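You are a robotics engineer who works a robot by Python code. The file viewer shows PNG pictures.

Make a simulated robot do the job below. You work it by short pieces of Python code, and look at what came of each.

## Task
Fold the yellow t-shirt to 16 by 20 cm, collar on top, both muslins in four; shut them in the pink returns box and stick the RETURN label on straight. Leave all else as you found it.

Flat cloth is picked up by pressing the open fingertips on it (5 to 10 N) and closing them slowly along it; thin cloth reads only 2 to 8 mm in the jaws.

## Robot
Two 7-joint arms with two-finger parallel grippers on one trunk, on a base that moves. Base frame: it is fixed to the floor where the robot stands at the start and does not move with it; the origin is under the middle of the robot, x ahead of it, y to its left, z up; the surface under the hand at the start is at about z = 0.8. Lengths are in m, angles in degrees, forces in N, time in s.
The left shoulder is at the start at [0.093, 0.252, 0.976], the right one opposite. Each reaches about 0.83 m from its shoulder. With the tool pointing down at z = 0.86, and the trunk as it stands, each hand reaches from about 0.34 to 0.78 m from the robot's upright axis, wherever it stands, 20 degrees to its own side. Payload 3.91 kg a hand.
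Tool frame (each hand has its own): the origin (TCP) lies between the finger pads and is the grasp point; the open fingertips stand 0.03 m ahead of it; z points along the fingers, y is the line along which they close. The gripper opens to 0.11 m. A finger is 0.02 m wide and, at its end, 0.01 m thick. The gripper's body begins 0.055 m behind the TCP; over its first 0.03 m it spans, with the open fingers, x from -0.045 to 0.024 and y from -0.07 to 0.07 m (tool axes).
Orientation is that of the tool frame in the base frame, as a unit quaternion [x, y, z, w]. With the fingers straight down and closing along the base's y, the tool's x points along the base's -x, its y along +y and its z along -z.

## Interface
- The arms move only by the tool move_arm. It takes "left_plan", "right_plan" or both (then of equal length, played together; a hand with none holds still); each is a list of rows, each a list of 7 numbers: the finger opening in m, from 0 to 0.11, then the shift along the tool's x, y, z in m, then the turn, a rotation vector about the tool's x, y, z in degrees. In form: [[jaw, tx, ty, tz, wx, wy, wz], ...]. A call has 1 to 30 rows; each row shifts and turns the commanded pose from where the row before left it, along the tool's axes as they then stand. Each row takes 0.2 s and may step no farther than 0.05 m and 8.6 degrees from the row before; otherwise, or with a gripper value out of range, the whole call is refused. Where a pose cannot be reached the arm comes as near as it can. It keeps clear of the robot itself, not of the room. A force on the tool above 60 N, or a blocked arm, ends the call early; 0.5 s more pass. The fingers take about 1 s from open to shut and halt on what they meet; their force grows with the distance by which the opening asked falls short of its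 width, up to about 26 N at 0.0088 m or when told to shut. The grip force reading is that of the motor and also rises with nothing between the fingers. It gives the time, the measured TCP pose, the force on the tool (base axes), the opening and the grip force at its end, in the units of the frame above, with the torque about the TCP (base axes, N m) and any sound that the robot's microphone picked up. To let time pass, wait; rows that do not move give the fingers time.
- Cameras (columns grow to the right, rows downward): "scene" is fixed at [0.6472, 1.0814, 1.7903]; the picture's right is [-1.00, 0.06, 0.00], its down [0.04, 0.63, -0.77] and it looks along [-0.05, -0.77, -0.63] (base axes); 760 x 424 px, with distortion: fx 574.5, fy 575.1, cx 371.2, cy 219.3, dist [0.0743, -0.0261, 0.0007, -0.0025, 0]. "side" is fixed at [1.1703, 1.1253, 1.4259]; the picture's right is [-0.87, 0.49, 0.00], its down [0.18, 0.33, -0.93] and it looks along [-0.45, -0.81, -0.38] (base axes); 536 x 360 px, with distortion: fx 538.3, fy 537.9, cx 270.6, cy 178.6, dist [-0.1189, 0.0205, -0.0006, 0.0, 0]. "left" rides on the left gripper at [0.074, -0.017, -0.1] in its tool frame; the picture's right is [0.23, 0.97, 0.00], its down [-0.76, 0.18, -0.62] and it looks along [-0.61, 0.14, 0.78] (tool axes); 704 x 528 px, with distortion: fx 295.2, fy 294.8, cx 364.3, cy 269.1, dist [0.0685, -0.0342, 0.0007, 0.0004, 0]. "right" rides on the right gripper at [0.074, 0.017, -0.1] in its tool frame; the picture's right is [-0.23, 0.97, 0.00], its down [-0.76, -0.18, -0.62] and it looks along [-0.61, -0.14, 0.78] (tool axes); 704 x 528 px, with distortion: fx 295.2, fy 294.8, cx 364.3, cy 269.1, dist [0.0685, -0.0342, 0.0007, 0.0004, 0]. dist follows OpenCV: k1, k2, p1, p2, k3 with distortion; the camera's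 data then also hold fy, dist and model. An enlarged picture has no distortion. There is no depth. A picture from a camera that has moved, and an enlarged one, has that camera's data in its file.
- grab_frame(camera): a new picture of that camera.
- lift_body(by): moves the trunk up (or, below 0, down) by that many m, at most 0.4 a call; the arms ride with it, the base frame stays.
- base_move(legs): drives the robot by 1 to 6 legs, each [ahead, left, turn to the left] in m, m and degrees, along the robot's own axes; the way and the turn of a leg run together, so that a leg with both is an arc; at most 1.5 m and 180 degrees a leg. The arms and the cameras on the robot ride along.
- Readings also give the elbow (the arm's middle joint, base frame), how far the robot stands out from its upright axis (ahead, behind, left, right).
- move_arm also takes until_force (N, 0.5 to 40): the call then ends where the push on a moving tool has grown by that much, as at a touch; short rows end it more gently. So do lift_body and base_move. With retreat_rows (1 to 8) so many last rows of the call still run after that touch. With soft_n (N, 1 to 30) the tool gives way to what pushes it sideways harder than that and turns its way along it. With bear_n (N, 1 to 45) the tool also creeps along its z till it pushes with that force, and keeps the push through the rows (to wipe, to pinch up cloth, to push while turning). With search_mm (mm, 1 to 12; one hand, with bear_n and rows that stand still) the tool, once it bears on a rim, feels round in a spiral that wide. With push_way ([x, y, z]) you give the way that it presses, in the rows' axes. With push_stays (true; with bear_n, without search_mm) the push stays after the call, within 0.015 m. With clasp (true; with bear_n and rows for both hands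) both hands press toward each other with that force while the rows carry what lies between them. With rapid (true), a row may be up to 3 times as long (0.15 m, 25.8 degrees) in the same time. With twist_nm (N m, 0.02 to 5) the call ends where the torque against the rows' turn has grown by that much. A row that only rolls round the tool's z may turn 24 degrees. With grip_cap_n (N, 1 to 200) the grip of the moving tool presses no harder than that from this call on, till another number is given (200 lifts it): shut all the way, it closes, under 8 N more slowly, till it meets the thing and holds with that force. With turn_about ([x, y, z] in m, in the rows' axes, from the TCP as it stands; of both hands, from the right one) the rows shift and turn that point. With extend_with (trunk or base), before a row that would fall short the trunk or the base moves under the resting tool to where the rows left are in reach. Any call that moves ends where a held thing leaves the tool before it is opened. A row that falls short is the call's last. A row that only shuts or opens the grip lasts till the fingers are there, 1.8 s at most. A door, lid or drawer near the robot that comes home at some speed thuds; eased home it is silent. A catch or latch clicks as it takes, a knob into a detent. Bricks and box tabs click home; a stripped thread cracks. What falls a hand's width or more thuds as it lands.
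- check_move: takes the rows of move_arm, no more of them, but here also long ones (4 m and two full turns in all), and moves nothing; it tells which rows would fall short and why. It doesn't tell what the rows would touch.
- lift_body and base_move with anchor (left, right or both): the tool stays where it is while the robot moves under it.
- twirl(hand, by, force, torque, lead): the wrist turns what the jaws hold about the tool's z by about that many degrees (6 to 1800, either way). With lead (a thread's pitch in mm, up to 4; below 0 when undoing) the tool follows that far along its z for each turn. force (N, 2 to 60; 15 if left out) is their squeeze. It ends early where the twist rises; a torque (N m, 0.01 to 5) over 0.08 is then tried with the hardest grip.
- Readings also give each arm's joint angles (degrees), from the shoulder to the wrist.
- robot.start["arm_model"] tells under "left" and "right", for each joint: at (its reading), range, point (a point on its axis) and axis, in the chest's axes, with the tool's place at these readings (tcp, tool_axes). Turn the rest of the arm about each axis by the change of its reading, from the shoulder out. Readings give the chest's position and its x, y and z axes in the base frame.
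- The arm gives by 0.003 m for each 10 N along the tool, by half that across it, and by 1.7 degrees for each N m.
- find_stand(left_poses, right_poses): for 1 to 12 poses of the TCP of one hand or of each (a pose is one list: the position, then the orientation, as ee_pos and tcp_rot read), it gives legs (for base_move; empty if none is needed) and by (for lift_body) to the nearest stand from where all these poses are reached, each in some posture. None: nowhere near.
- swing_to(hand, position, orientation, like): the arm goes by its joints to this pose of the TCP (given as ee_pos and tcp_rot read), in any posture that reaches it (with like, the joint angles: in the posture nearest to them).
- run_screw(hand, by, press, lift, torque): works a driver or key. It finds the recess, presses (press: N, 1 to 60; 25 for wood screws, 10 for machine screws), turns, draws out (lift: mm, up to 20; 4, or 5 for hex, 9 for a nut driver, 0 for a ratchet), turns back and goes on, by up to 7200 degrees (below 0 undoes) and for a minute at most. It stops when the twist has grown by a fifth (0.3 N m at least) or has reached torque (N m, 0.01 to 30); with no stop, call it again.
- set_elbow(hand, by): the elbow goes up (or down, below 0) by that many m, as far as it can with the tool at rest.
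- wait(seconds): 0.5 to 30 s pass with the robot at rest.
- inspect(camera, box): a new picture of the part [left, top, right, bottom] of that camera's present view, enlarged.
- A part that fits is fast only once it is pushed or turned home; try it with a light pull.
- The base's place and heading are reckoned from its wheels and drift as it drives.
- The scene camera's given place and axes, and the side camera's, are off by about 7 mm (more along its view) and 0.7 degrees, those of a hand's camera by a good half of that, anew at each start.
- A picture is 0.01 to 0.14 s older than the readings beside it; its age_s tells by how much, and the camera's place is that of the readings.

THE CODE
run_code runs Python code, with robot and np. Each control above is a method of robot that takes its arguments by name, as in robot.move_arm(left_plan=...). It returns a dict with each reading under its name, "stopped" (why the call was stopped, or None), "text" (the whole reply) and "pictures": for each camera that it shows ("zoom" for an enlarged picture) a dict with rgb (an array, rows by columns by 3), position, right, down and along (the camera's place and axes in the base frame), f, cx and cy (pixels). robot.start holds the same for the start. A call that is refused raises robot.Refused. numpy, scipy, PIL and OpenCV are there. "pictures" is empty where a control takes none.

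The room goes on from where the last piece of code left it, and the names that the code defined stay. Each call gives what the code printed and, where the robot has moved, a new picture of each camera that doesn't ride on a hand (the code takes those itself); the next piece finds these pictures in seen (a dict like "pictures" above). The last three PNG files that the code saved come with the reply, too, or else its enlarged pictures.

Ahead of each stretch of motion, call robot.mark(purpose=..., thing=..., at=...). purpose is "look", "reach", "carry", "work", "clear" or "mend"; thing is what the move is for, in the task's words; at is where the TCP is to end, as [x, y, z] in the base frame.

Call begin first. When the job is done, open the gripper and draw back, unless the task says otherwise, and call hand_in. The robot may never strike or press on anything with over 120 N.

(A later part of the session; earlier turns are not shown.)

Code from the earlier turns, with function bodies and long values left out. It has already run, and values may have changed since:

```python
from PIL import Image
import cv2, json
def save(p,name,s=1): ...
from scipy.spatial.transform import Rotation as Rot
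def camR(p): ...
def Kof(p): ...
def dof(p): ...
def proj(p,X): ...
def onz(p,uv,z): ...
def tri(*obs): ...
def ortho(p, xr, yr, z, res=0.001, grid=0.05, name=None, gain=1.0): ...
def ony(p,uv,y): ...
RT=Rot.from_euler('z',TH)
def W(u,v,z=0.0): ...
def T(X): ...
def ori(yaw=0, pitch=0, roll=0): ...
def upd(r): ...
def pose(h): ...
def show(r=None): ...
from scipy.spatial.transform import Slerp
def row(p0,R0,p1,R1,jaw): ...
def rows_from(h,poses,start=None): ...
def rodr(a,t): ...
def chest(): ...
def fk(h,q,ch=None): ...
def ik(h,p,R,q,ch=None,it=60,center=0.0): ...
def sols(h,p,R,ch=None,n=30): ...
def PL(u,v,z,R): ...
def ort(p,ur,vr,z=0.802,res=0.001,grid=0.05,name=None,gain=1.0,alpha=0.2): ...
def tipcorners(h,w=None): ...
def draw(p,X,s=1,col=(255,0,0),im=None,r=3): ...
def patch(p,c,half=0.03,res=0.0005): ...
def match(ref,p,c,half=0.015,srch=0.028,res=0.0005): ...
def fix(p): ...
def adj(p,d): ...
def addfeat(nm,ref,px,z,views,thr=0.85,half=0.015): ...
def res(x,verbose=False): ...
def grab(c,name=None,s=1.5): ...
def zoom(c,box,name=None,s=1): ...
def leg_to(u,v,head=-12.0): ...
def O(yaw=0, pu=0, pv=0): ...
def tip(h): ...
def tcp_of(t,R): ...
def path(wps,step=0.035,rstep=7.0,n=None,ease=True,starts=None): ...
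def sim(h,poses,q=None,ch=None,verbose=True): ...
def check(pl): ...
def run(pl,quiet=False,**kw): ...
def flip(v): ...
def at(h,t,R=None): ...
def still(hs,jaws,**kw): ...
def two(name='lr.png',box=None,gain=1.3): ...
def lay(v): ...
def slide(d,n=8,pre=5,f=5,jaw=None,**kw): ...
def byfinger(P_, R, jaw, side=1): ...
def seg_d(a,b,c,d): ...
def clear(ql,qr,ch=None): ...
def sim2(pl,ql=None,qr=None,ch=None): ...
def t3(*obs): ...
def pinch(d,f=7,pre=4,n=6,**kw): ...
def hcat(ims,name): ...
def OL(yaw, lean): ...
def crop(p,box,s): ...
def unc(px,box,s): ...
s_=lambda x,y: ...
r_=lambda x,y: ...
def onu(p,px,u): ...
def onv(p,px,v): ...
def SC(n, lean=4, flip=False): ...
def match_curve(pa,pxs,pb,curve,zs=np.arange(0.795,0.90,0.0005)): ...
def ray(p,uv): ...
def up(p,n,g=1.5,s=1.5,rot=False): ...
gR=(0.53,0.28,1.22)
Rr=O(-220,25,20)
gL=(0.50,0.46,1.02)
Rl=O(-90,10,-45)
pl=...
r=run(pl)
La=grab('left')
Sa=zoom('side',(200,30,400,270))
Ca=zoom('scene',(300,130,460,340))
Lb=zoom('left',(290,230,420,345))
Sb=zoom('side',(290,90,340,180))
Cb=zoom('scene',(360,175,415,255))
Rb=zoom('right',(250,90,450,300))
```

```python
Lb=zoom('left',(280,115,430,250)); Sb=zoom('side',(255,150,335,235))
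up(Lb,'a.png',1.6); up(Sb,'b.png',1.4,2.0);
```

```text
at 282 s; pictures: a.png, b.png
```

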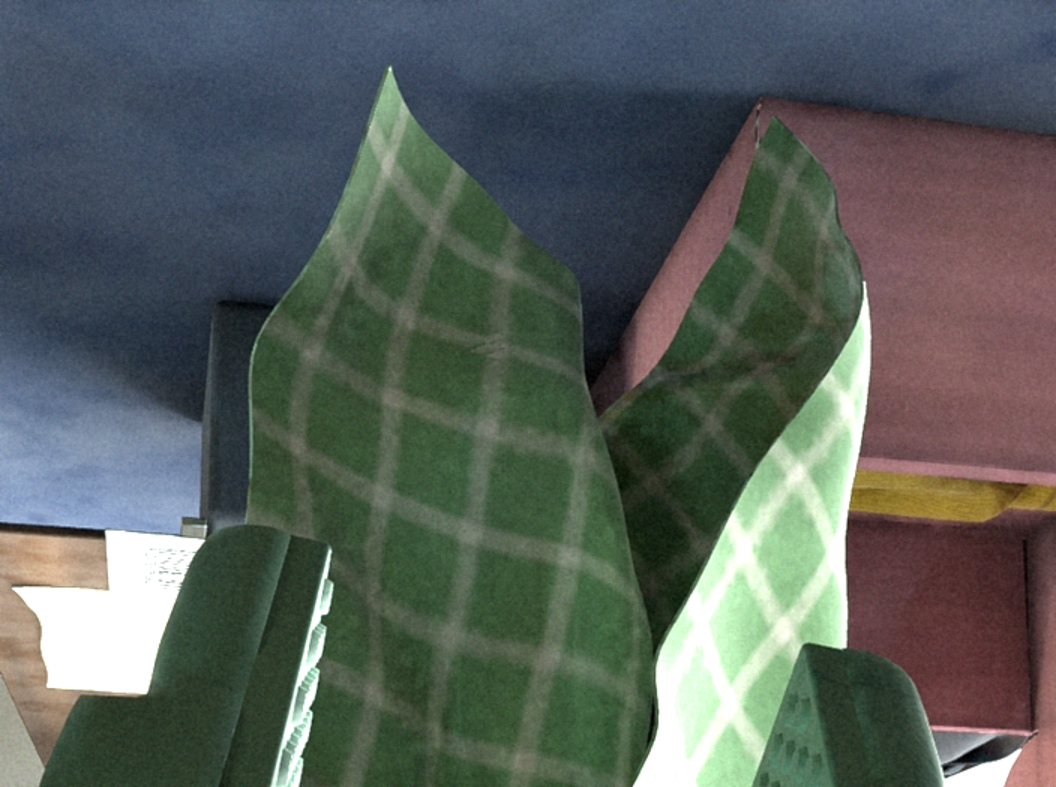

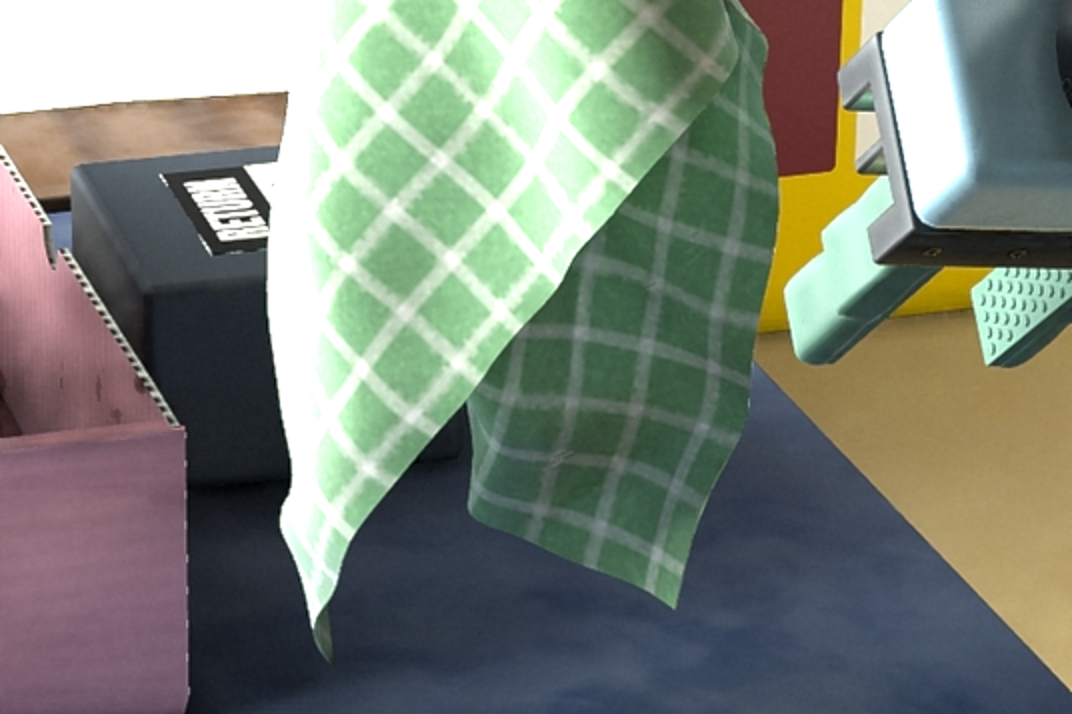

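```python
prs=[((390,66),(676,608)),((387,165),(657,556)),((437,225),(601,527)),((506,270),(540,503)),((346,272),(677,494)),((403,318),(619,465)),((497,350),(560,457)),((313,351),(703,428)),((392,401),(638,408)),((487,433),(574,400)),((298,452),(714,372)),((382,502),(646,348))]
Q=np.array([t3((Lb,(a[0]/1.5,a[1]/1.5)),(Sb,(b[0]/2,b[1]/2))) for a,b in prs])
for sel in([0,1,2,4,5],range(len(Q))):
    q=Q[list(sel)]; U,S_,V=np.linalg.svd(q-q.mean(0)); print('normal',V[2].round(2),S_.round(4))
```

```text
[0.4993 0.3224 0.8799] [0.0004, 0.0004]
[0.5004 0.31   0.8905] [0.0009, 0.0009]
[0.5115 0.2958 0.8938] [0.0004, 0.0004]
[0.5261 0.2871 0.898 ] [0.0007, 0.0007]
[0.494  0.3071 0.9084] [0.0021, 0.0021]
[0.5057 0.2936 0.9112] [0.0007, 0.0007]
[0.5234 0.2945 0.9161] [0.0005, 0.0005]
[0.4882 0.3106 0.9269] [0.0003, 0.0003]
[0.5033 0.3003 0.9305] [0.0003, 0.0003]
[0.521  0.2981 0.9341] [0.0002, 0.0002]
[0.4862 0.3123 0.945 ] [0.0012, 0.0012]
[0.5019 0.3016 0.9492] [0.0009, 0.0009]
normal [-0.71 -0.58 -0.39] [0.0327 0.018  0.002 ]
normal [-0.58 -0.8  -0.11] [0.0747 0.0511 0.0157]
at 282 s; pictures: none, as the robot has not moved
```

```python
for du,dv in((0,0),(0.06,0.0),(0.12,0.02)):
  for lean in(55,65,75):
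    Rl=OL(-51,-lean); z=T(Rl.apply([0,0,1])); g=np.array([0.503+du,0.305+dv,0.892])
    pl=path({'left':[(g-0.06*z,Rl,0.035),(g,Rl,0.035)]},step=0.02)
    print(du,lean,z.round(2),end=' '); sim('left',pl['left'])
```

```text
0 55 [-0.52  0.64 -0.57] left maxerr 1.1667 at 19 min margin 0 at 13 qmin [ -26.  -23. -147.    2.   50. -115. -165.] qmax [125.  63. -70. 130. 116. -58.  11.] elbow zmin 0.90
0 65 [-0.57  0.7  -0.42] left maxerr 0.2034 at 17 min margin 0 at 13 qmin [ 102.  -23. -124.   21.   91. -115.  -25.] qmax [124.  63. -70. 130. 114. -58.   9.] elbow zmin 1.08
0 75 [-0.61  0.75 -0.26] left maxerr 0.2718 at 18 min margin 0 at 12 qmin [  97.  -23. -127.    2.   91. -115.  -36.] qmax [123.  63. -70. 130. 111. -58.   7.] elbow zmin 1.04
0.06 55 [-0.52  0.64 -0.57] left maxerr 0.1994 at 16 min margin 0 at 11 qmin [ 102.  -23. -115.    2.   92. -115.  -25.] qmax [123.  62. -70. 129. 106. -58.   2.] elbow zmin 1.08
0.06 65 [-0.57  0.7  -0.42] left maxerr 0.2339 at 17 min margin 0 at 12 qmin [ 102.  -23. -119.    2.   91. -115.  -32.] qmax [123.  63. -70. 129. 105. -58.   0.] elbow zmin 1.08
0.06 75 [-0.61  0.75 -0.26] left maxerr 0.2345 at 19 min margin 0 at 11 qmin [ 102.  -23. -125.   25.   91. -115.  -25.] qmax [121.  63. -70. 129. 111. -58.   1.] elbow zmin 1.10
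0.12 55 [-0.52  0.64 -0.57] left maxerr 0.1718 at 16 min margin 0 at 10 qmin [ 102.  -23. -109.   13.   91. -115.  -28.] qmax [122.  62. -70. 128. 101. -58.  -6.] elbow zmin 1.11
0.12 65 [-0.57  0.7  -0.42] left maxerr 0.2092 at 17 min margin 0 at 12 qmin [ 102.  -22. -114.   21.   92. -115.  -26.] qmax [121.  62. -70. 128. 101. -58.  -8.] elbow zmin 1.11
0.12 75 [-0.61  0.75 -0.26] left maxerr 0.2520 at 19 min margin 0 at 10 qmin [ 102.  -23. -116.   13.   89. -115.  -32.] qmax [120.  62. -70. 128. 100. -58.  -9.] elbow zmin 1.11
at 282 s; pictures: none, as the robot has not moved
```

```python
for du,dv in((0,0),(0.06,0.0),(0.12,0.02)):
  for lean in(55,65,75):
    Rl=OL(-51,lean); z=T(Rl.apply([0,0,1])); g=np.array([0.503+du,0.305+dv,0.892])
    pl=path({'left':[(g-0.06*z,Rl,0.035),(g,Rl,0.035)]},step=0.02)
    print(du,lean,z.round(2),end=' '); sim('left',pl['left'])
print(robot.start['arm_model']['left'].keys() if isinstance(robot.start['arm_model']['left'],dict) else type(robot.start['arm_model']['left']))
print([ (j['range']) for j in robot.start['arm_model']['left']['joints']] if 'joints' in robot.start['arm_model']['left'] else robot.start['arm_model']['left'])
```

```text
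0 55 [ 0.52 -0.64 -0.57] left maxerr 0.0114 at 6 min margin 0 at 5 qmin [ 69.  36. -73. 133.  21. -64. -27.] qmax [ 99.  67. -70. 144. 100. -47.  44.] elbow zmin 0.96
0 65 [ 0.57 -0.7  -0.42] left maxerr 0.0134 at 6 min margin 0 at 5 qmin [ 55.  37. -72. 133.   9. -52. -27.] qmax [ 98.  68. -66. 144. 100. -40.  41.] elbow zmin 0.92
0 75 [ 0.61 -0.75 -0.26] left maxerr 0.0000 at 12 min margin 0 at 5 qmin [ 40.  37. -73. 131.  -1. -51. -28.] qmax [ 98.  69. -58. 144. 100. -31.  38.] elbow zmin 0.89
0.06 55 [ 0.52 -0.64 -0.57] left maxerr 0.0000 at 5 min margin 7 at 5 qmin [ 73.  35. -72. 123.  29. -57. -27.] qmax [ 99.  67. -70. 137. 100. -47.  38.] elbow zmin 0.97
0.06 65 [ 0.57 -0.7  -0.42] left maxerr 0.0000 at 6 min margin 7 at 5 qmin [ 61.  36. -72. 124.  20. -52. -28.] qmax [ 99.  67. -64. 137. 100. -39.  36.] elbow zmin 0.94
0.06 75 [ 0.61 -0.75 -0.26] left maxerr 0.0000 at 4 min margin 8 at 4 qmin [ 47.  34. -72. 122.  12. -51. -29.] qmax [ 98.  68. -55. 136. 100. -29.  31.] elbow zmin 0.90
0.12 55 [ 0.52 -0.64 -0.57] left maxerr 0.0000 at 9 min margin 13 at 0 qmin [ 77.  35. -71. 113.  40. -53. -28.] qmax [ 99.  66. -68. 131. 101. -45.  28.] elbow zmin 0.99
0.12 65 [ 0.57 -0.7  -0.42] left maxerr 0.0000 at 0 min margin 13 at 1 qmin [ 67.  36. -71. 113.  32. -52. -29.] qmax [ 98.  67. -63. 131. 101. -36.  26.] elbow zmin 0.95
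0.12 75 [ 0.61 -0.75 -0.26] left maxerr 0.0000 at 6 min margin 13 at 1 qmin [ 54.  35. -71. 112.  28. -51. -30.] qmax [ 98.  67. -55. 131. 101. -25.  21.] elbow zmin 0.92
dict_keys(['at', 'range', 'point', 'axis', 'slides', 'tcp', 'tool_axes'])
{'at': [29.39, 127.75, 41.57, 110.41, 136.49, -100.51, 42.38], 'range': [[-66.0, 170.0], [-23.0, 147.0], [-147.0, 147.0], [2.0, 144.0], [-164.0, 164.0], [-115.0, 115.0], [-172.0, 172.0]], 'point': [[0.02, 0.182, 0.0], [0.02, 0.252, 0.0], [-0.01, 0.3309, 0.0532], [-0.0682, 0.503, 0.2022], [-0.0259, 0.4564, 0.2835], [0.0732, 0.3193, 0.406], [0.1065, 0.3194, 0.3622]], 'axis': [[0.0, -1.0, 0.0], [0.8713, 0.0, 0.4908], [0.3005, -0.7907, -0.5333], [0.8685, 0.458, -0.1898], [-0.4744, 0.6564, -0.5866], [-0.5307, -0.7449, -0.4044], [-0.6041, -0.0023, 0.7969]], 'slides': [False, False, False, False, False, False, False], 'tcp': [0.188, 0.3197, 0.2546], 'tool_axes': [[-0.7969, -0.0093, -0.6041], [-0.0088, 1.0, -0.0038], [0.6041, 0.0023, -0.7969]]}
at 282 s; pictures: none, as the robot has not moved
```

```python
Rl=OL(-51,66); z=T(Rl.apply([0,0,1])); g=np.array([0.603,0.325,0.907]); pre=g-0.075*z
gR=tip('right')+np.array([0.10,0.02,0.015])
pl=path({'right':[(gR,None,0.0)],'left':[(pre,Rl,0.035)]},step=0.012,rstep=3.5)
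print(len(pl['left'])); sim2(pl)
robot.mark(purpose='reach',thing='green muslin, second corner',at=at('left',pre,Rl))
r=run(pl)
Lb=zoom('left',(230,120,490,345)); Sb=zoom('side',(190,130,320,230))
up(Lb,'a.png',1.6); up(Sb,'b.png',1.4,2.0);
```

```text
13
left maxerr 0.0000 at 8 min margin 11 at 7 qmin [ 64.  50. -70. 131.  32. -53. -29.] qmax [ 99.  67. -60. 133. 102. -37.  30.] elbow zmin 0.98
right maxerr 0.0000 at 11 min margin 24 at 0 qmin [139.  23. -79.  89. -84.  82. 111.] qmax [146.  32. -75. 111. -78.  86. 125.] elbow zmin 1.29
clear min 0.231 at 0 of 13
>> ["left joints allow a turn about the tool's z of: [300.0, -200.0]", "right joints allow a turn about the tool's z of: [60.0, -280.0]"]
t 285.4 stopped None base [0.1508, 0.2942, -11.5]
  left tcp(uvz) [0.5436 0.3995 0.9503] tip [0.5609 0.3782 0.9381] zax [ 0.58 -0.71 -0.41] yax [0.78 0.63 0.  ] F [ 0.7 -0.1  0.4] jaw 0.0359 0.1 q [71, 52, -67, 132, 28, -37, 36]
  right tcp(uvz) [0.6179 0.2903 1.2597] tip [0.6305 0.3004 1.2344] zax [ 0.42  0.33 -0.84] yax [-0.53 -0.67 -0.53] F [-0.1 -0.   0.2] jaw 0.0018 25.6 q [146, 24, -86, 89, -78, 78, 110]
at 287 s; pictures: scene, side, a.png, b.png
```

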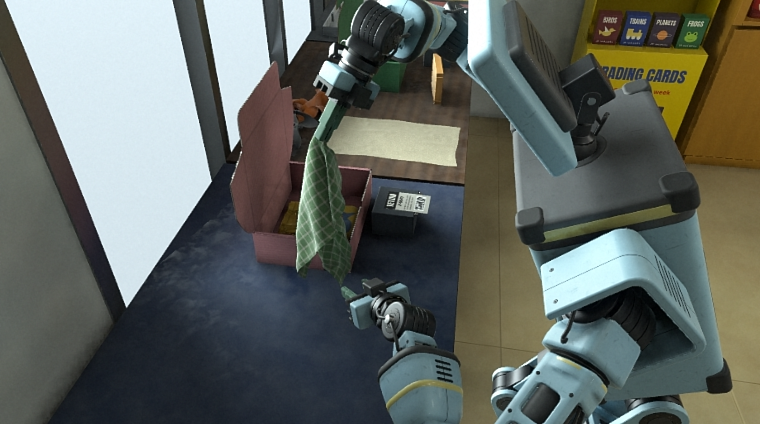

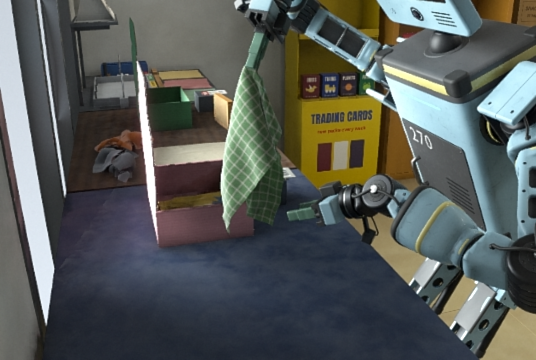

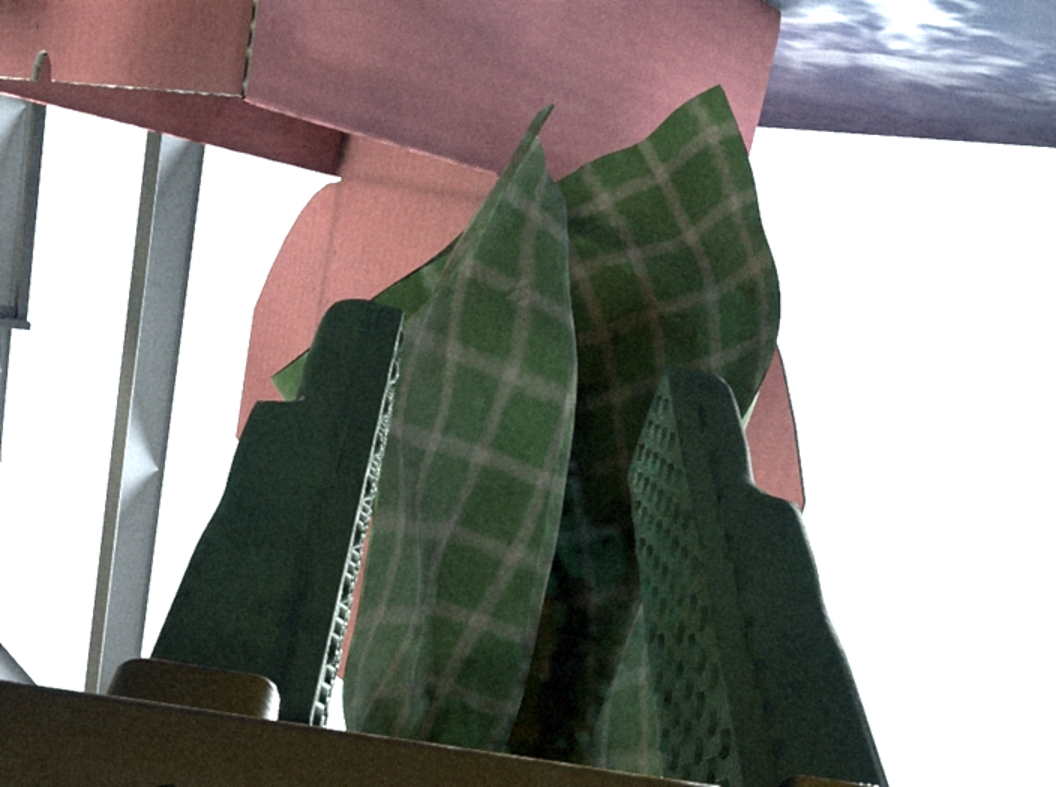

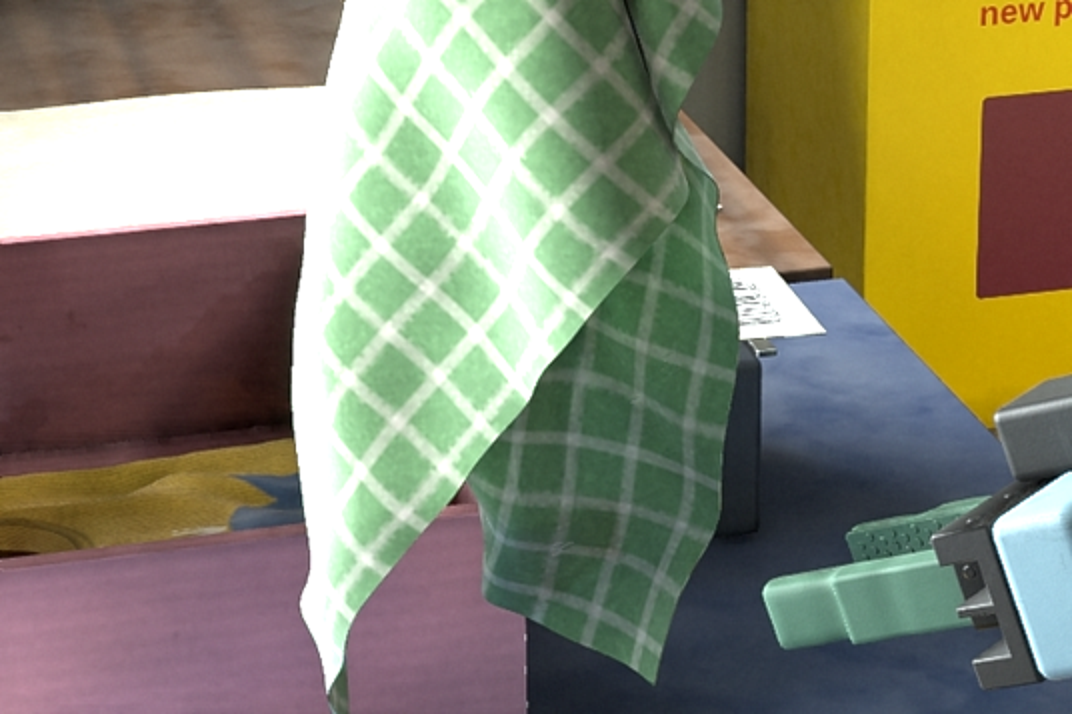

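```python
prs=[((552,104),(656,684)),((516,289),(560,548)),((512,377),(570,493)),((452,352),(628,502)),((465,268),(612,560)),((440,440),(633,447)),((498,462),(573,440))]
Q=np.array([t3((Lb,(a[0]/1.5,a[1]/1.5)),(Sb,(b[0]/2,b[1]/2))) for a,b in prs])
cur=np.array([(552,104),(520,150),(490,195),(455,245),(425,310),(400,380),(375,500),(350,650)])/1.5
E=match_curve(Sb,[(x/2,y/2) for x,y in [(665,650),(680,595),(700,560),(718,525),(724,440)]],Lb,cur,zs=np.arange(0.86,1.02,0.0005))
for X in [(0.5993,0.3424,0.8949),(0.6004,0.33,0.9055),(0.6115,0.3158,0.9088),(0.594,0.3271,0.9234),(0.5882,0.3306,0.942),(0.6234,0.3145,0.931)]: print(X,(proj(Lb,W(*X))*1.5).round(),(proj(Sb,W(*X))*2).round())
```

```text
[0.5977 0.3321 0.89  ] [0.0001, 0.0001]
[0.6213 0.3062 0.9268] [0.0012, 0.0012]
[0.6199 0.3115 0.9468] [0.002, 0.002]
[0.601  0.3118 0.9422] [0.0013, 0.0013]
[0.6046 0.3081 0.923 ] [0.0004, 0.0004]
[0.6002 0.314  0.9613] [0.0015, 0.0015]
[0.6193 0.3135 0.966 ] [0.0014, 0.0014]
(332.5, 325.0) [0.5941 0.3297 0.9   ] px err 0.8 [346. 102.]
(340.0, 297.5) [0.5879 0.3253 0.916 ] px err 0.3 [310. 153.]
(350.0, 280.0) [0.582  0.3272 0.928 ] px err 1.5 [290. 193.]
(359.0, 262.5) [0.5769 0.3291 0.94  ] px err 0.2 [273. 235.]
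(362.0, 220.0) [0.575  0.3285 0.968 ] px err 1.2 [250. 329.]
(0.5993, 0.3424, 0.8949) [591. 136.] [661. 685.]
(0.6004, 0.33, 0.9055) [538. 189.] [646. 637.]
(0.6115, 0.3158, 0.9088) [526. 210.] [598. 613.]
(0.594, 0.3271, 0.9234) [487. 275.] [663. 578.]
(0.5882, 0.3306, 0.942) [458. 369.] [684. 526.]
(0.6234, 0.3145, 0.931) [540. 319.] [560. 551.]
at 287 s; pictures: none, as the robot has not moved
```

```python
g=np.array([0.6035,0.3135,0.904])
robot.mark(purpose='reach',thing='green muslin, second corner',at=at('left',g))
pl=path({'left':[(g,None,0.03)]},step=0.015)
r=run(pl,quiet=True)
Lb=zoom('left',(250,100,470,300)); up(Lb,'a.png',1.8)
r=pinch({'left':(0,0,0)},f=0,n=4)
Lb=zoom('left',(250,100,470,300)); up(Lb,'b.png',1.8);
```

```text
>> ["left joints allow a turn about the tool's z of: [310.0, -200.0]"]
t 291.2 stopped None base [0.1508, 0.2942, -11.5]
  left tcp(uvz) [0.5852 0.3343 0.9159] tip [0.6024 0.313  0.9037] zax [ 0.58 -0.71 -0.41] yax [0.78 0.63 0.  ] F [ 0.6 -0.1  0.6] jaw 0.0018 26.0 q [72, 37, -70, 118, 24, -38, 35]
  right tcp(uvz) [0.6178 0.29   1.2598] tip [0.6304 0.3    1.2345] zax [ 0.42  0.33 -0.84] yax [-0.53 -0.67 -0.53] F [-0.1  0.1  0.2] jaw 0.0018 25.8 q [146, 24, -86, 89, -78, 78, 110]
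at 291 s; pictures: scene, side, a.png, b.png
```

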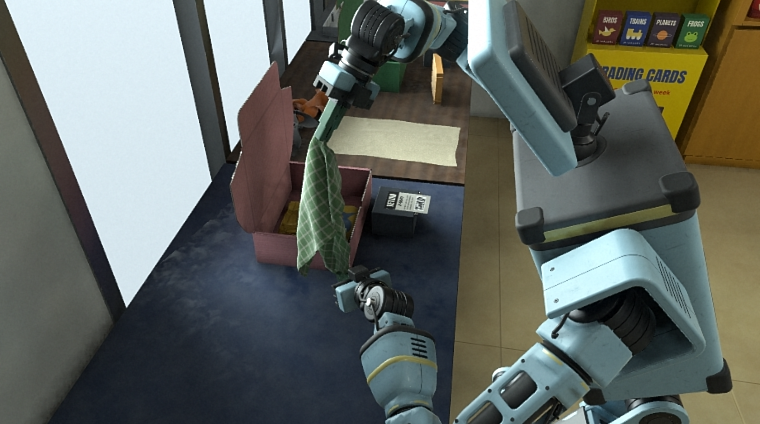

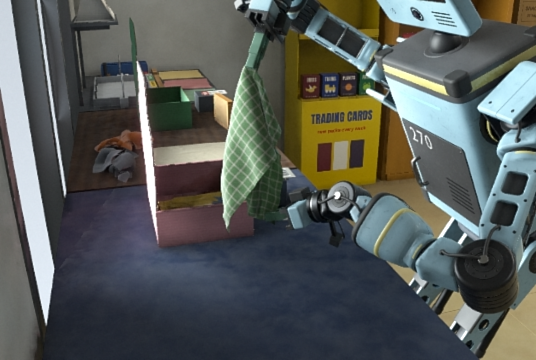

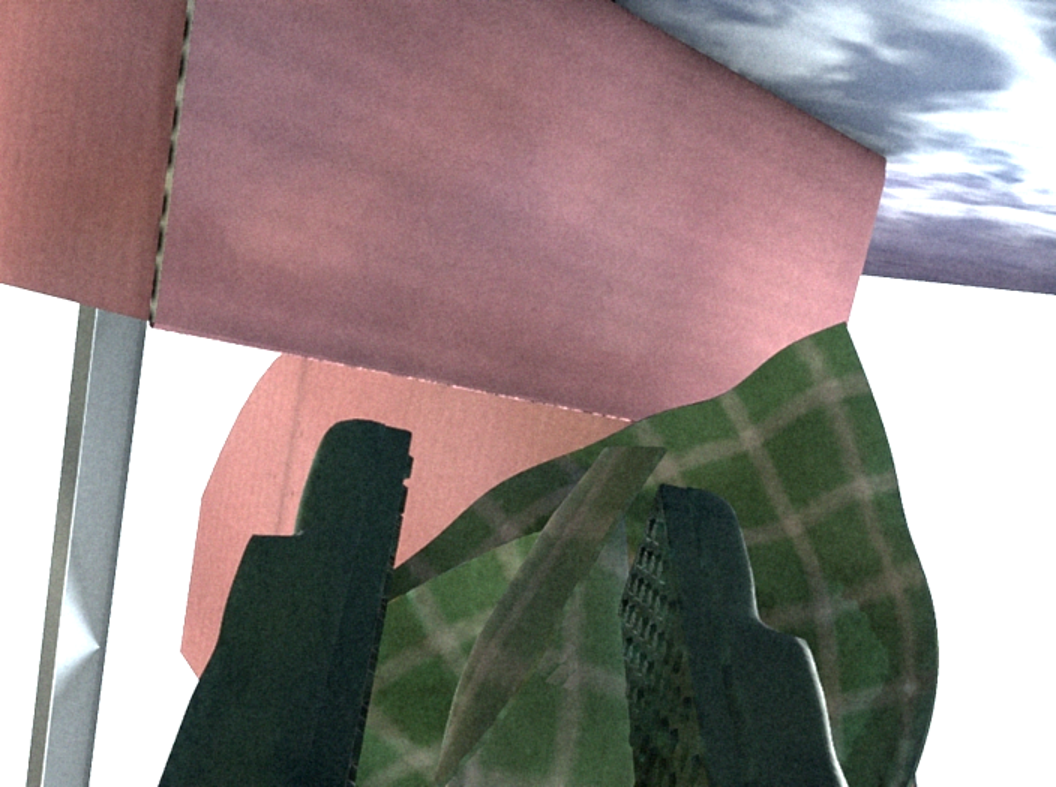

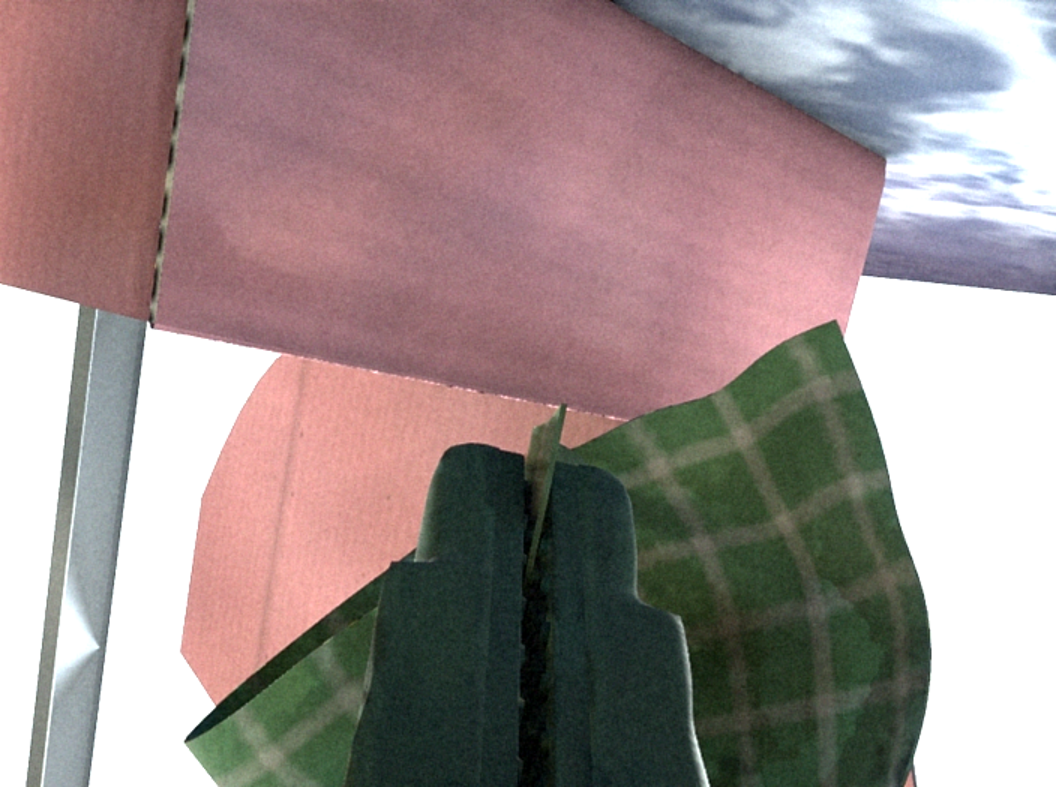

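```python
r0=tip('right'); l0=tip('left')
r1=np.array([0.58,0.345,1.12]); l1=np.array([0.58,0.675,1.12])
wr=[];wl=[]
Rr1=O(-262,8,32); Rl1=O(-90,0,12)
slR=Slerp([0,1],Rot.concatenate([pose('right')[1],Rr1])); slL=Slerp([0,1],Rot.concatenate([pose('left')[1],Rl1]))
for s in(0.25,0.5,0.75,1.0):
    c=(1-s)*(r0+l0)/2+s*(r1+l1)/2; d0=(l0-r0)/np.linalg.norm(l0-r0); d1=np.array([0,1.0,0]); om=np.arccos(d0@d1)
    d=(np.sin((1-s)*om)*d0+np.sin(s*om)*d1)/np.sin(om)*(0.33-0.015*np.sin(np.pi*s))
    wr.append((c-d/2,slR(s),0.0)); wl.append((c+d/2,slL(s),0.0))
pl=path({'right':wr,'left':wl},step=0.025,rstep=5.5)
print(len(pl['left'])); A_,B_=sim2(pl); r=robot.check_move(**{h+'_plan':rows_from(h,p)[:30] for h,p in pl.items()}); print(r['text'])
```

```text
19
left maxerr 0.0000 at 9 min margin 4 at 18 qmin [  74.   39.  -97.   96.   28. -111.  -48.] qmax [143.  59. -71. 122. 100. -38.  33.] elbow zmin 0.98
right maxerr 0.0000 at 5 min margin 15 at 18 qmin [132.  24. -86.  89. -80.  66. 111.] qmax [144.  28. -77. 100. -72.  85. 157.] elbow zmin 1.25
clear min 0.243 at 8 of 19
every row is in reach
at 291 s; pictures: scene, side
```

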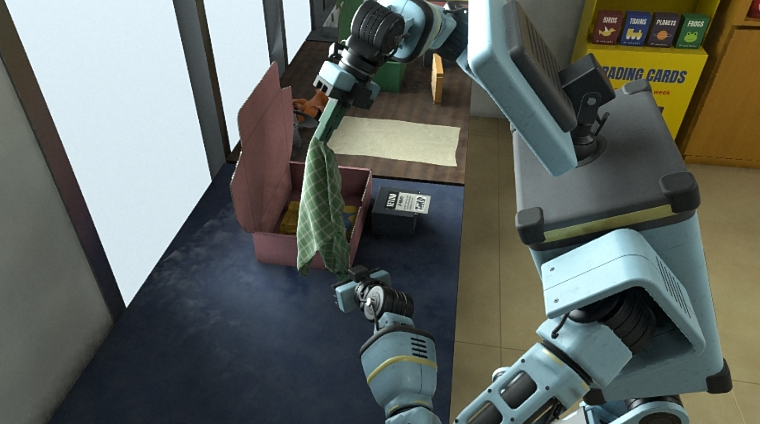

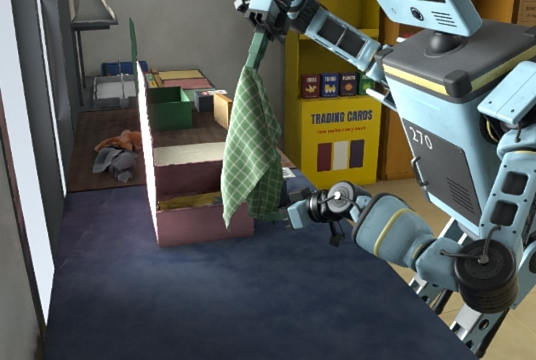

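```python
r1=np.array([0.58,0.345,1.10]); l1=np.array([0.58,0.675,1.10]); wr=[];wl=[]
Rr1=O(-262,10,32); Rl1=O(-90,12,6)
slR=Slerp([0,1],Rot.concatenate([pose('right')[1],Rr1])); slL=Slerp([0,1],Rot.concatenate([pose('left')[1],Rl1]))
for s in(0.25,0.5,0.75,1.0):
    c=(1-s)*(r0+l0)/2+s*(r1+l1)/2+np.array([0,0,0.03*np.sin(np.pi*s)])
    d=(np.sin((1-s)*om)*d0+np.sin(s*om)*d1)/np.sin(om)*(0.33-0.015*np.sin(np.pi*s))
    wr.append((c-d/2,slR(s),0.0)); wl.append((c+d/2,slL(s),0.0))
pl=path({'right':wr,'left':wl},step=0.025,rstep=5.0); sim2(pl)
robot.mark(purpose='work',thing='green muslin (spread it)',at=at('left',l1,Rl1))
r=run(pl)
L,R=two(); Sa=zoom('side',(170,40,440,300)); Ca=zoom('scene',(250,170,480,420))
hcat([up(Sa,None,1.2,2.0)[:,130:950],up(Ca,None,1.3,1.7)[:714,300:1000]],'c.png')
```

```text
left maxerr 0.0000 at 4 min margin 11 at 18 qmin [  73.   39.  -85.  108.   27. -104.  -45.] qmax [133.  63. -69. 124.  93. -38.  33.] elbow zmin 0.98
right maxerr 0.0000 at 14 min margin 13 at 18 qmin [130.  24. -86.  88. -80.  64. 111.] qmax [144.  29. -76. 103. -74.  86. 159.] elbow zmin 1.23
clear min 0.250 at 7 of 19
>> ["left joints allow a turn about the tool's z of: [120.0, -210.0]", "right joints allow a turn about the tool's z of: [50.0, -330.0]"]
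t 295.6 stopped None base [0.1508, 0.2942, -11.5]
  left tcp(uvz) [0.5746 0.6728 1.1285] tip [0.5807 0.6758 1.0993] zax [ 0.2   0.1  -0.97] yax [ 0.98 -0.01  0.2 ] F [ 0.2 -0.1  0.6] jaw 0.0018 26.2 q [127, 61, -77, 107, 90, -106, -45]
  right tcp(uvz) [0.5748 0.3293 1.1256] tip [0.5796 0.3449 1.1005] zax [ 0.16  0.52 -0.84] yax [-0.97 -0.07 -0.23] F [0.3 0.1 0.3] jaw 0.0018 26.1 q [135, 28, -92, 103, -73, 60, 158]
at 298 s; pictures: scene, side, lr.png, c.png
```

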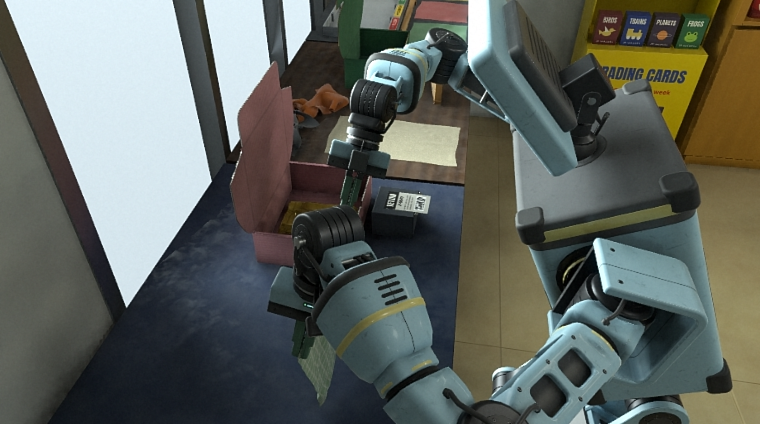

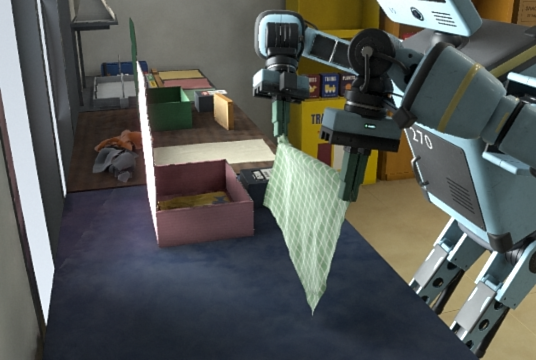

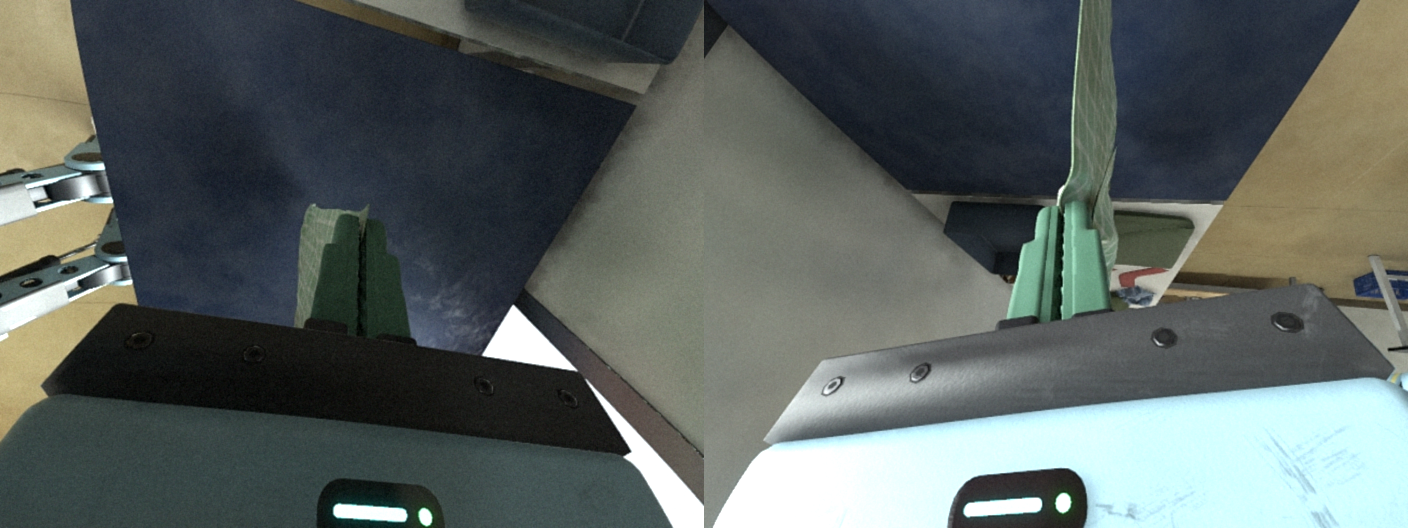

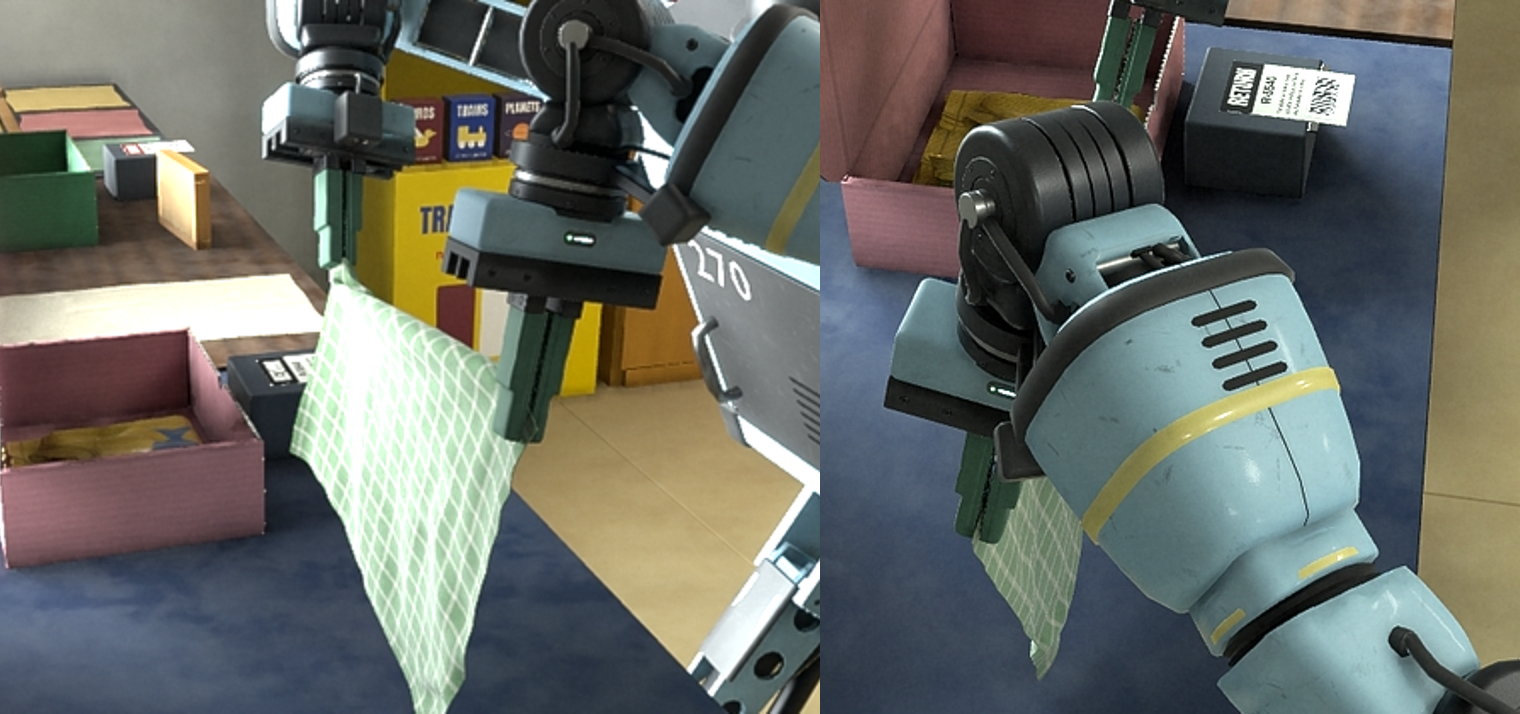

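```python
def ortu(p,u,vr,zr,res=0.0005,gain=1.0,name=None,grid=0.05):
    vs=np.arange(vr[0],vr[1],res); zs=np.arange(zr[1],zr[0],-res); Z,V=np.meshgrid(zs,vs,indexing='ij')
    X=RT.apply(np.stack([np.full_like(V,u),V,Z],-1).reshape(-1,3)).reshape(V.shape+(3,)); uv=proj(p,X).astype(np.float32)
    im=np.clip(cv2.remap(p['rgb'],uv[...,0],uv[...,1],cv2.INTER_CUBIC).astype(float)*gain,0,255).astype(np.uint8)
    for x in np.arange(np.ceil(vr[0]/grid)*grid,vr[1],grid): c=int((x-vr[0])/res); cv2.line(im,(c,0),(c,15),(255,0,0),1); cv2.putText(im,'%.2f'%x,(c+2,12),0,0.4,(255,0,0),1)
    for x in np.arange(np.ceil(zr[0]/grid)*grid,zr[1],grid): c=int((zr[1]-x)/res); cv2.line(im,(0,c),(15,c),(255,0,0),1); cv2.putText(im,'%.2f'%x,(2,c-2),0,0.4,(255,0,0),1)
    if name: Image.fromarray(im).save(name)
    return im
Sa=zoom('side',(235,125,385,325)); up(Sa,'a.png',1.0,2.5)
ortu(Sa,0.575,(0.25,0.78),(0.78,1.16),name='b.png')
Ra=zoom('right',(300,0,480,300)); up(Ra,'c.png',1.2);
```

```text
at 298 s; pictures: a.png, b.png, c.png
```

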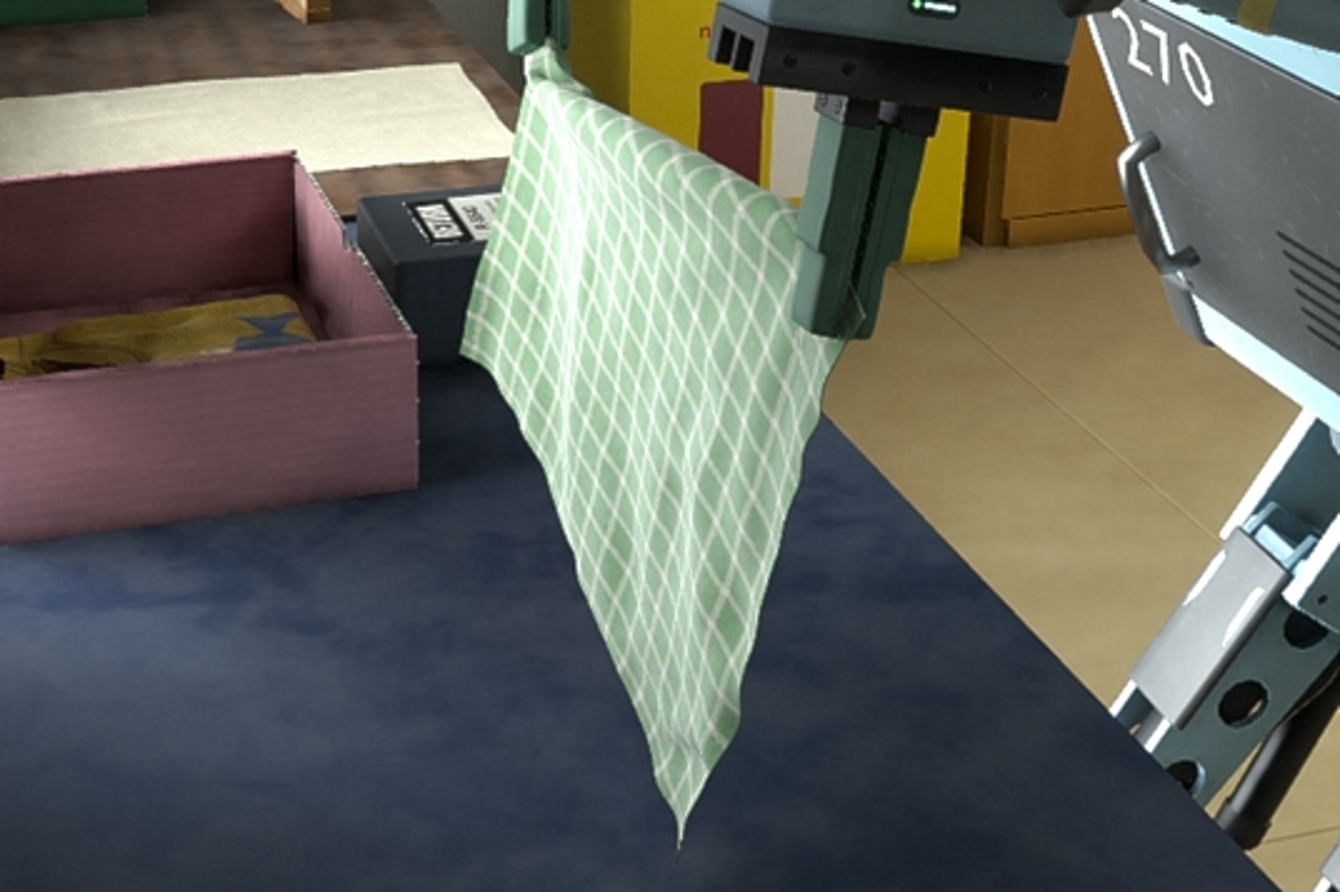

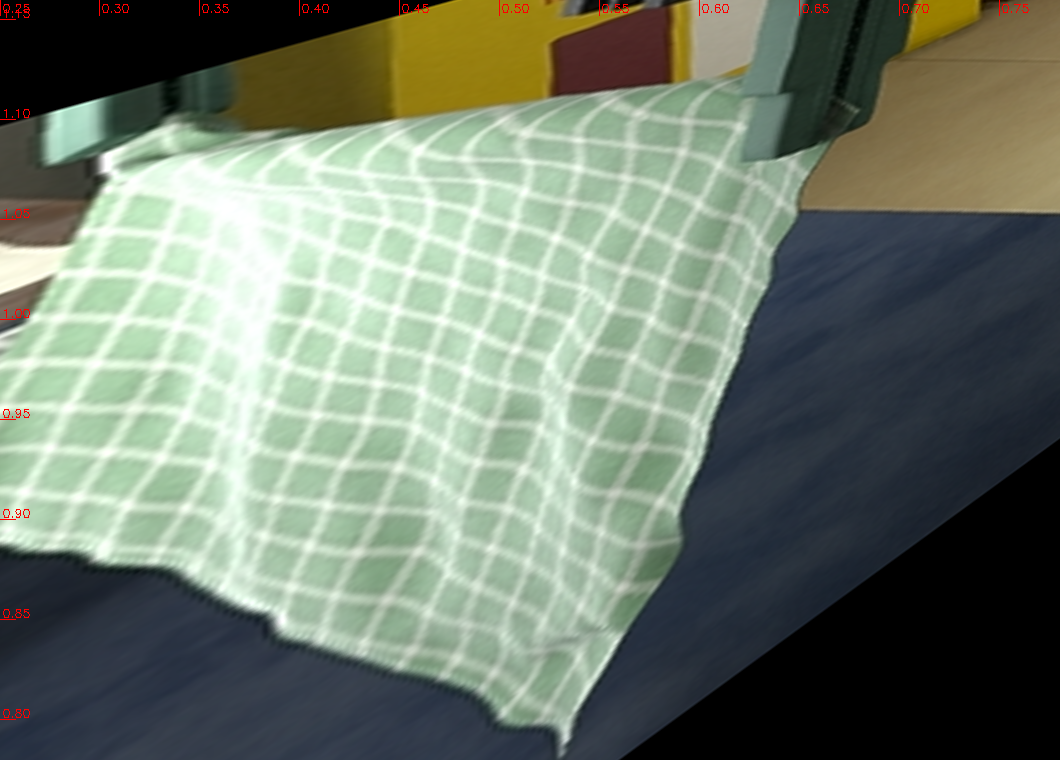

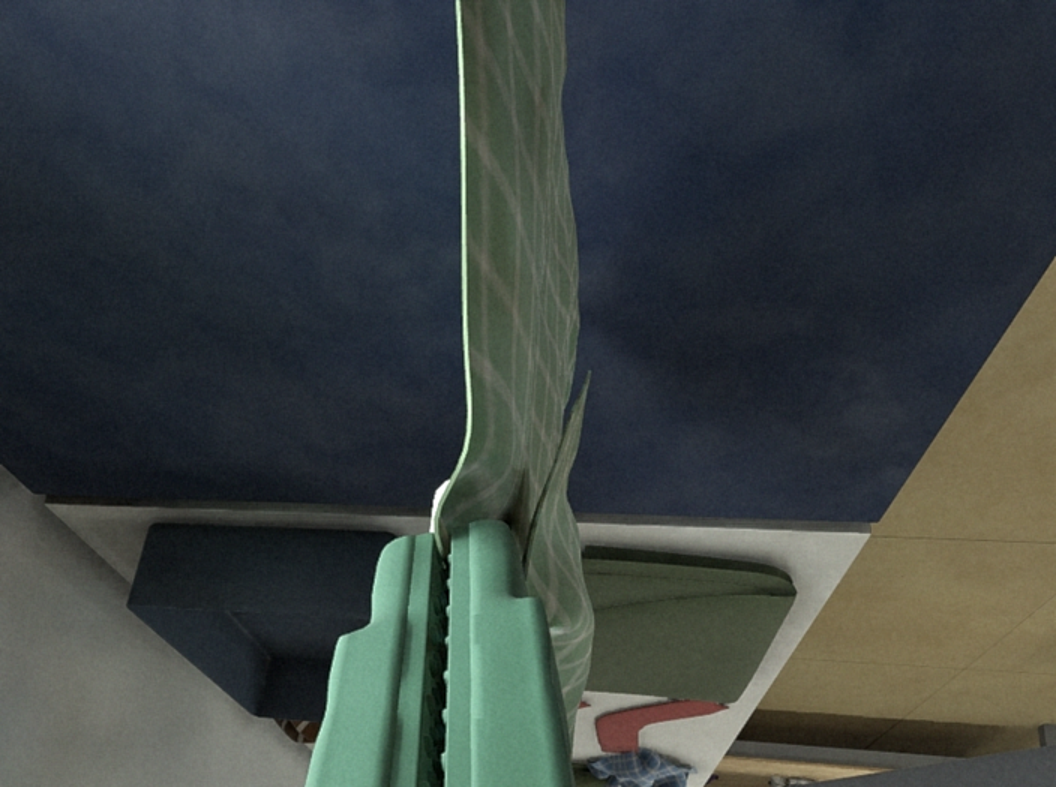

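```python
r0=tip('right'); l0=tip('left')
l1=np.array([0.66,0.53,1.24]); r1=np.array([0.575,0.40,0.965]); Rl1=O(-135,36,36); Rr1=O(-262,15,32)
print(np.linalg.norm(l1-r1))
wr=[];wl=[]; d0=(l0-r0)/np.linalg.norm(l0-r0); d1=(l1-r1)/np.linalg.norm(l1-r1); om=np.arccos(d0@d1)
slR=Slerp([0,1],Rot.concatenate([pose('right')[1],Rr1])); slL=Slerp([0,1],Rot.concatenate([pose('left')[1],Rl1]))
for s in(0.25,0.5,0.75,1.0):
    c=(1-s)*(r0+l0)/2+s*(r1+l1)/2
    d=(np.sin((1-s)*om)*d0+np.sin(s*om)*d1)/np.sin(om)*((1-s)*0.331+s*np.linalg.norm(l1-r1))
    wr.append((c-d/2,slR(s),0.0)); wl.append((c+d/2,slL(s),0.0))
pl=path({'right':wr,'left':wl},step=0.02,rstep=5.0); print(len(pl['left'])); sim2(pl); r=robot.check_move(**{h+'_plan':rows_from(h,p)[:30] for h,p in pl.items()}); print(r['text'])
```

```text
0.3158322339470752
14
left maxerr 0.0000 at 10 min margin 6 at 9 qmin [ 132.   24. -102.   94.   76. -109.  -78.] qmax [ 154.   60.  -82.  107.   91. -106.  -46.] elbow zmin 1.21
right maxerr 0.0000 at 0 min margin 5 at 9 qmin [  91.   16.  -92.  104. -118.   58.  158.] qmax [134.  29. -65. 110. -75.  79. 167.] elbow zmin 1.04
clear min 0.146 at 13 of 14
every row is in reach
at 298 s; pictures: scene, side
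```

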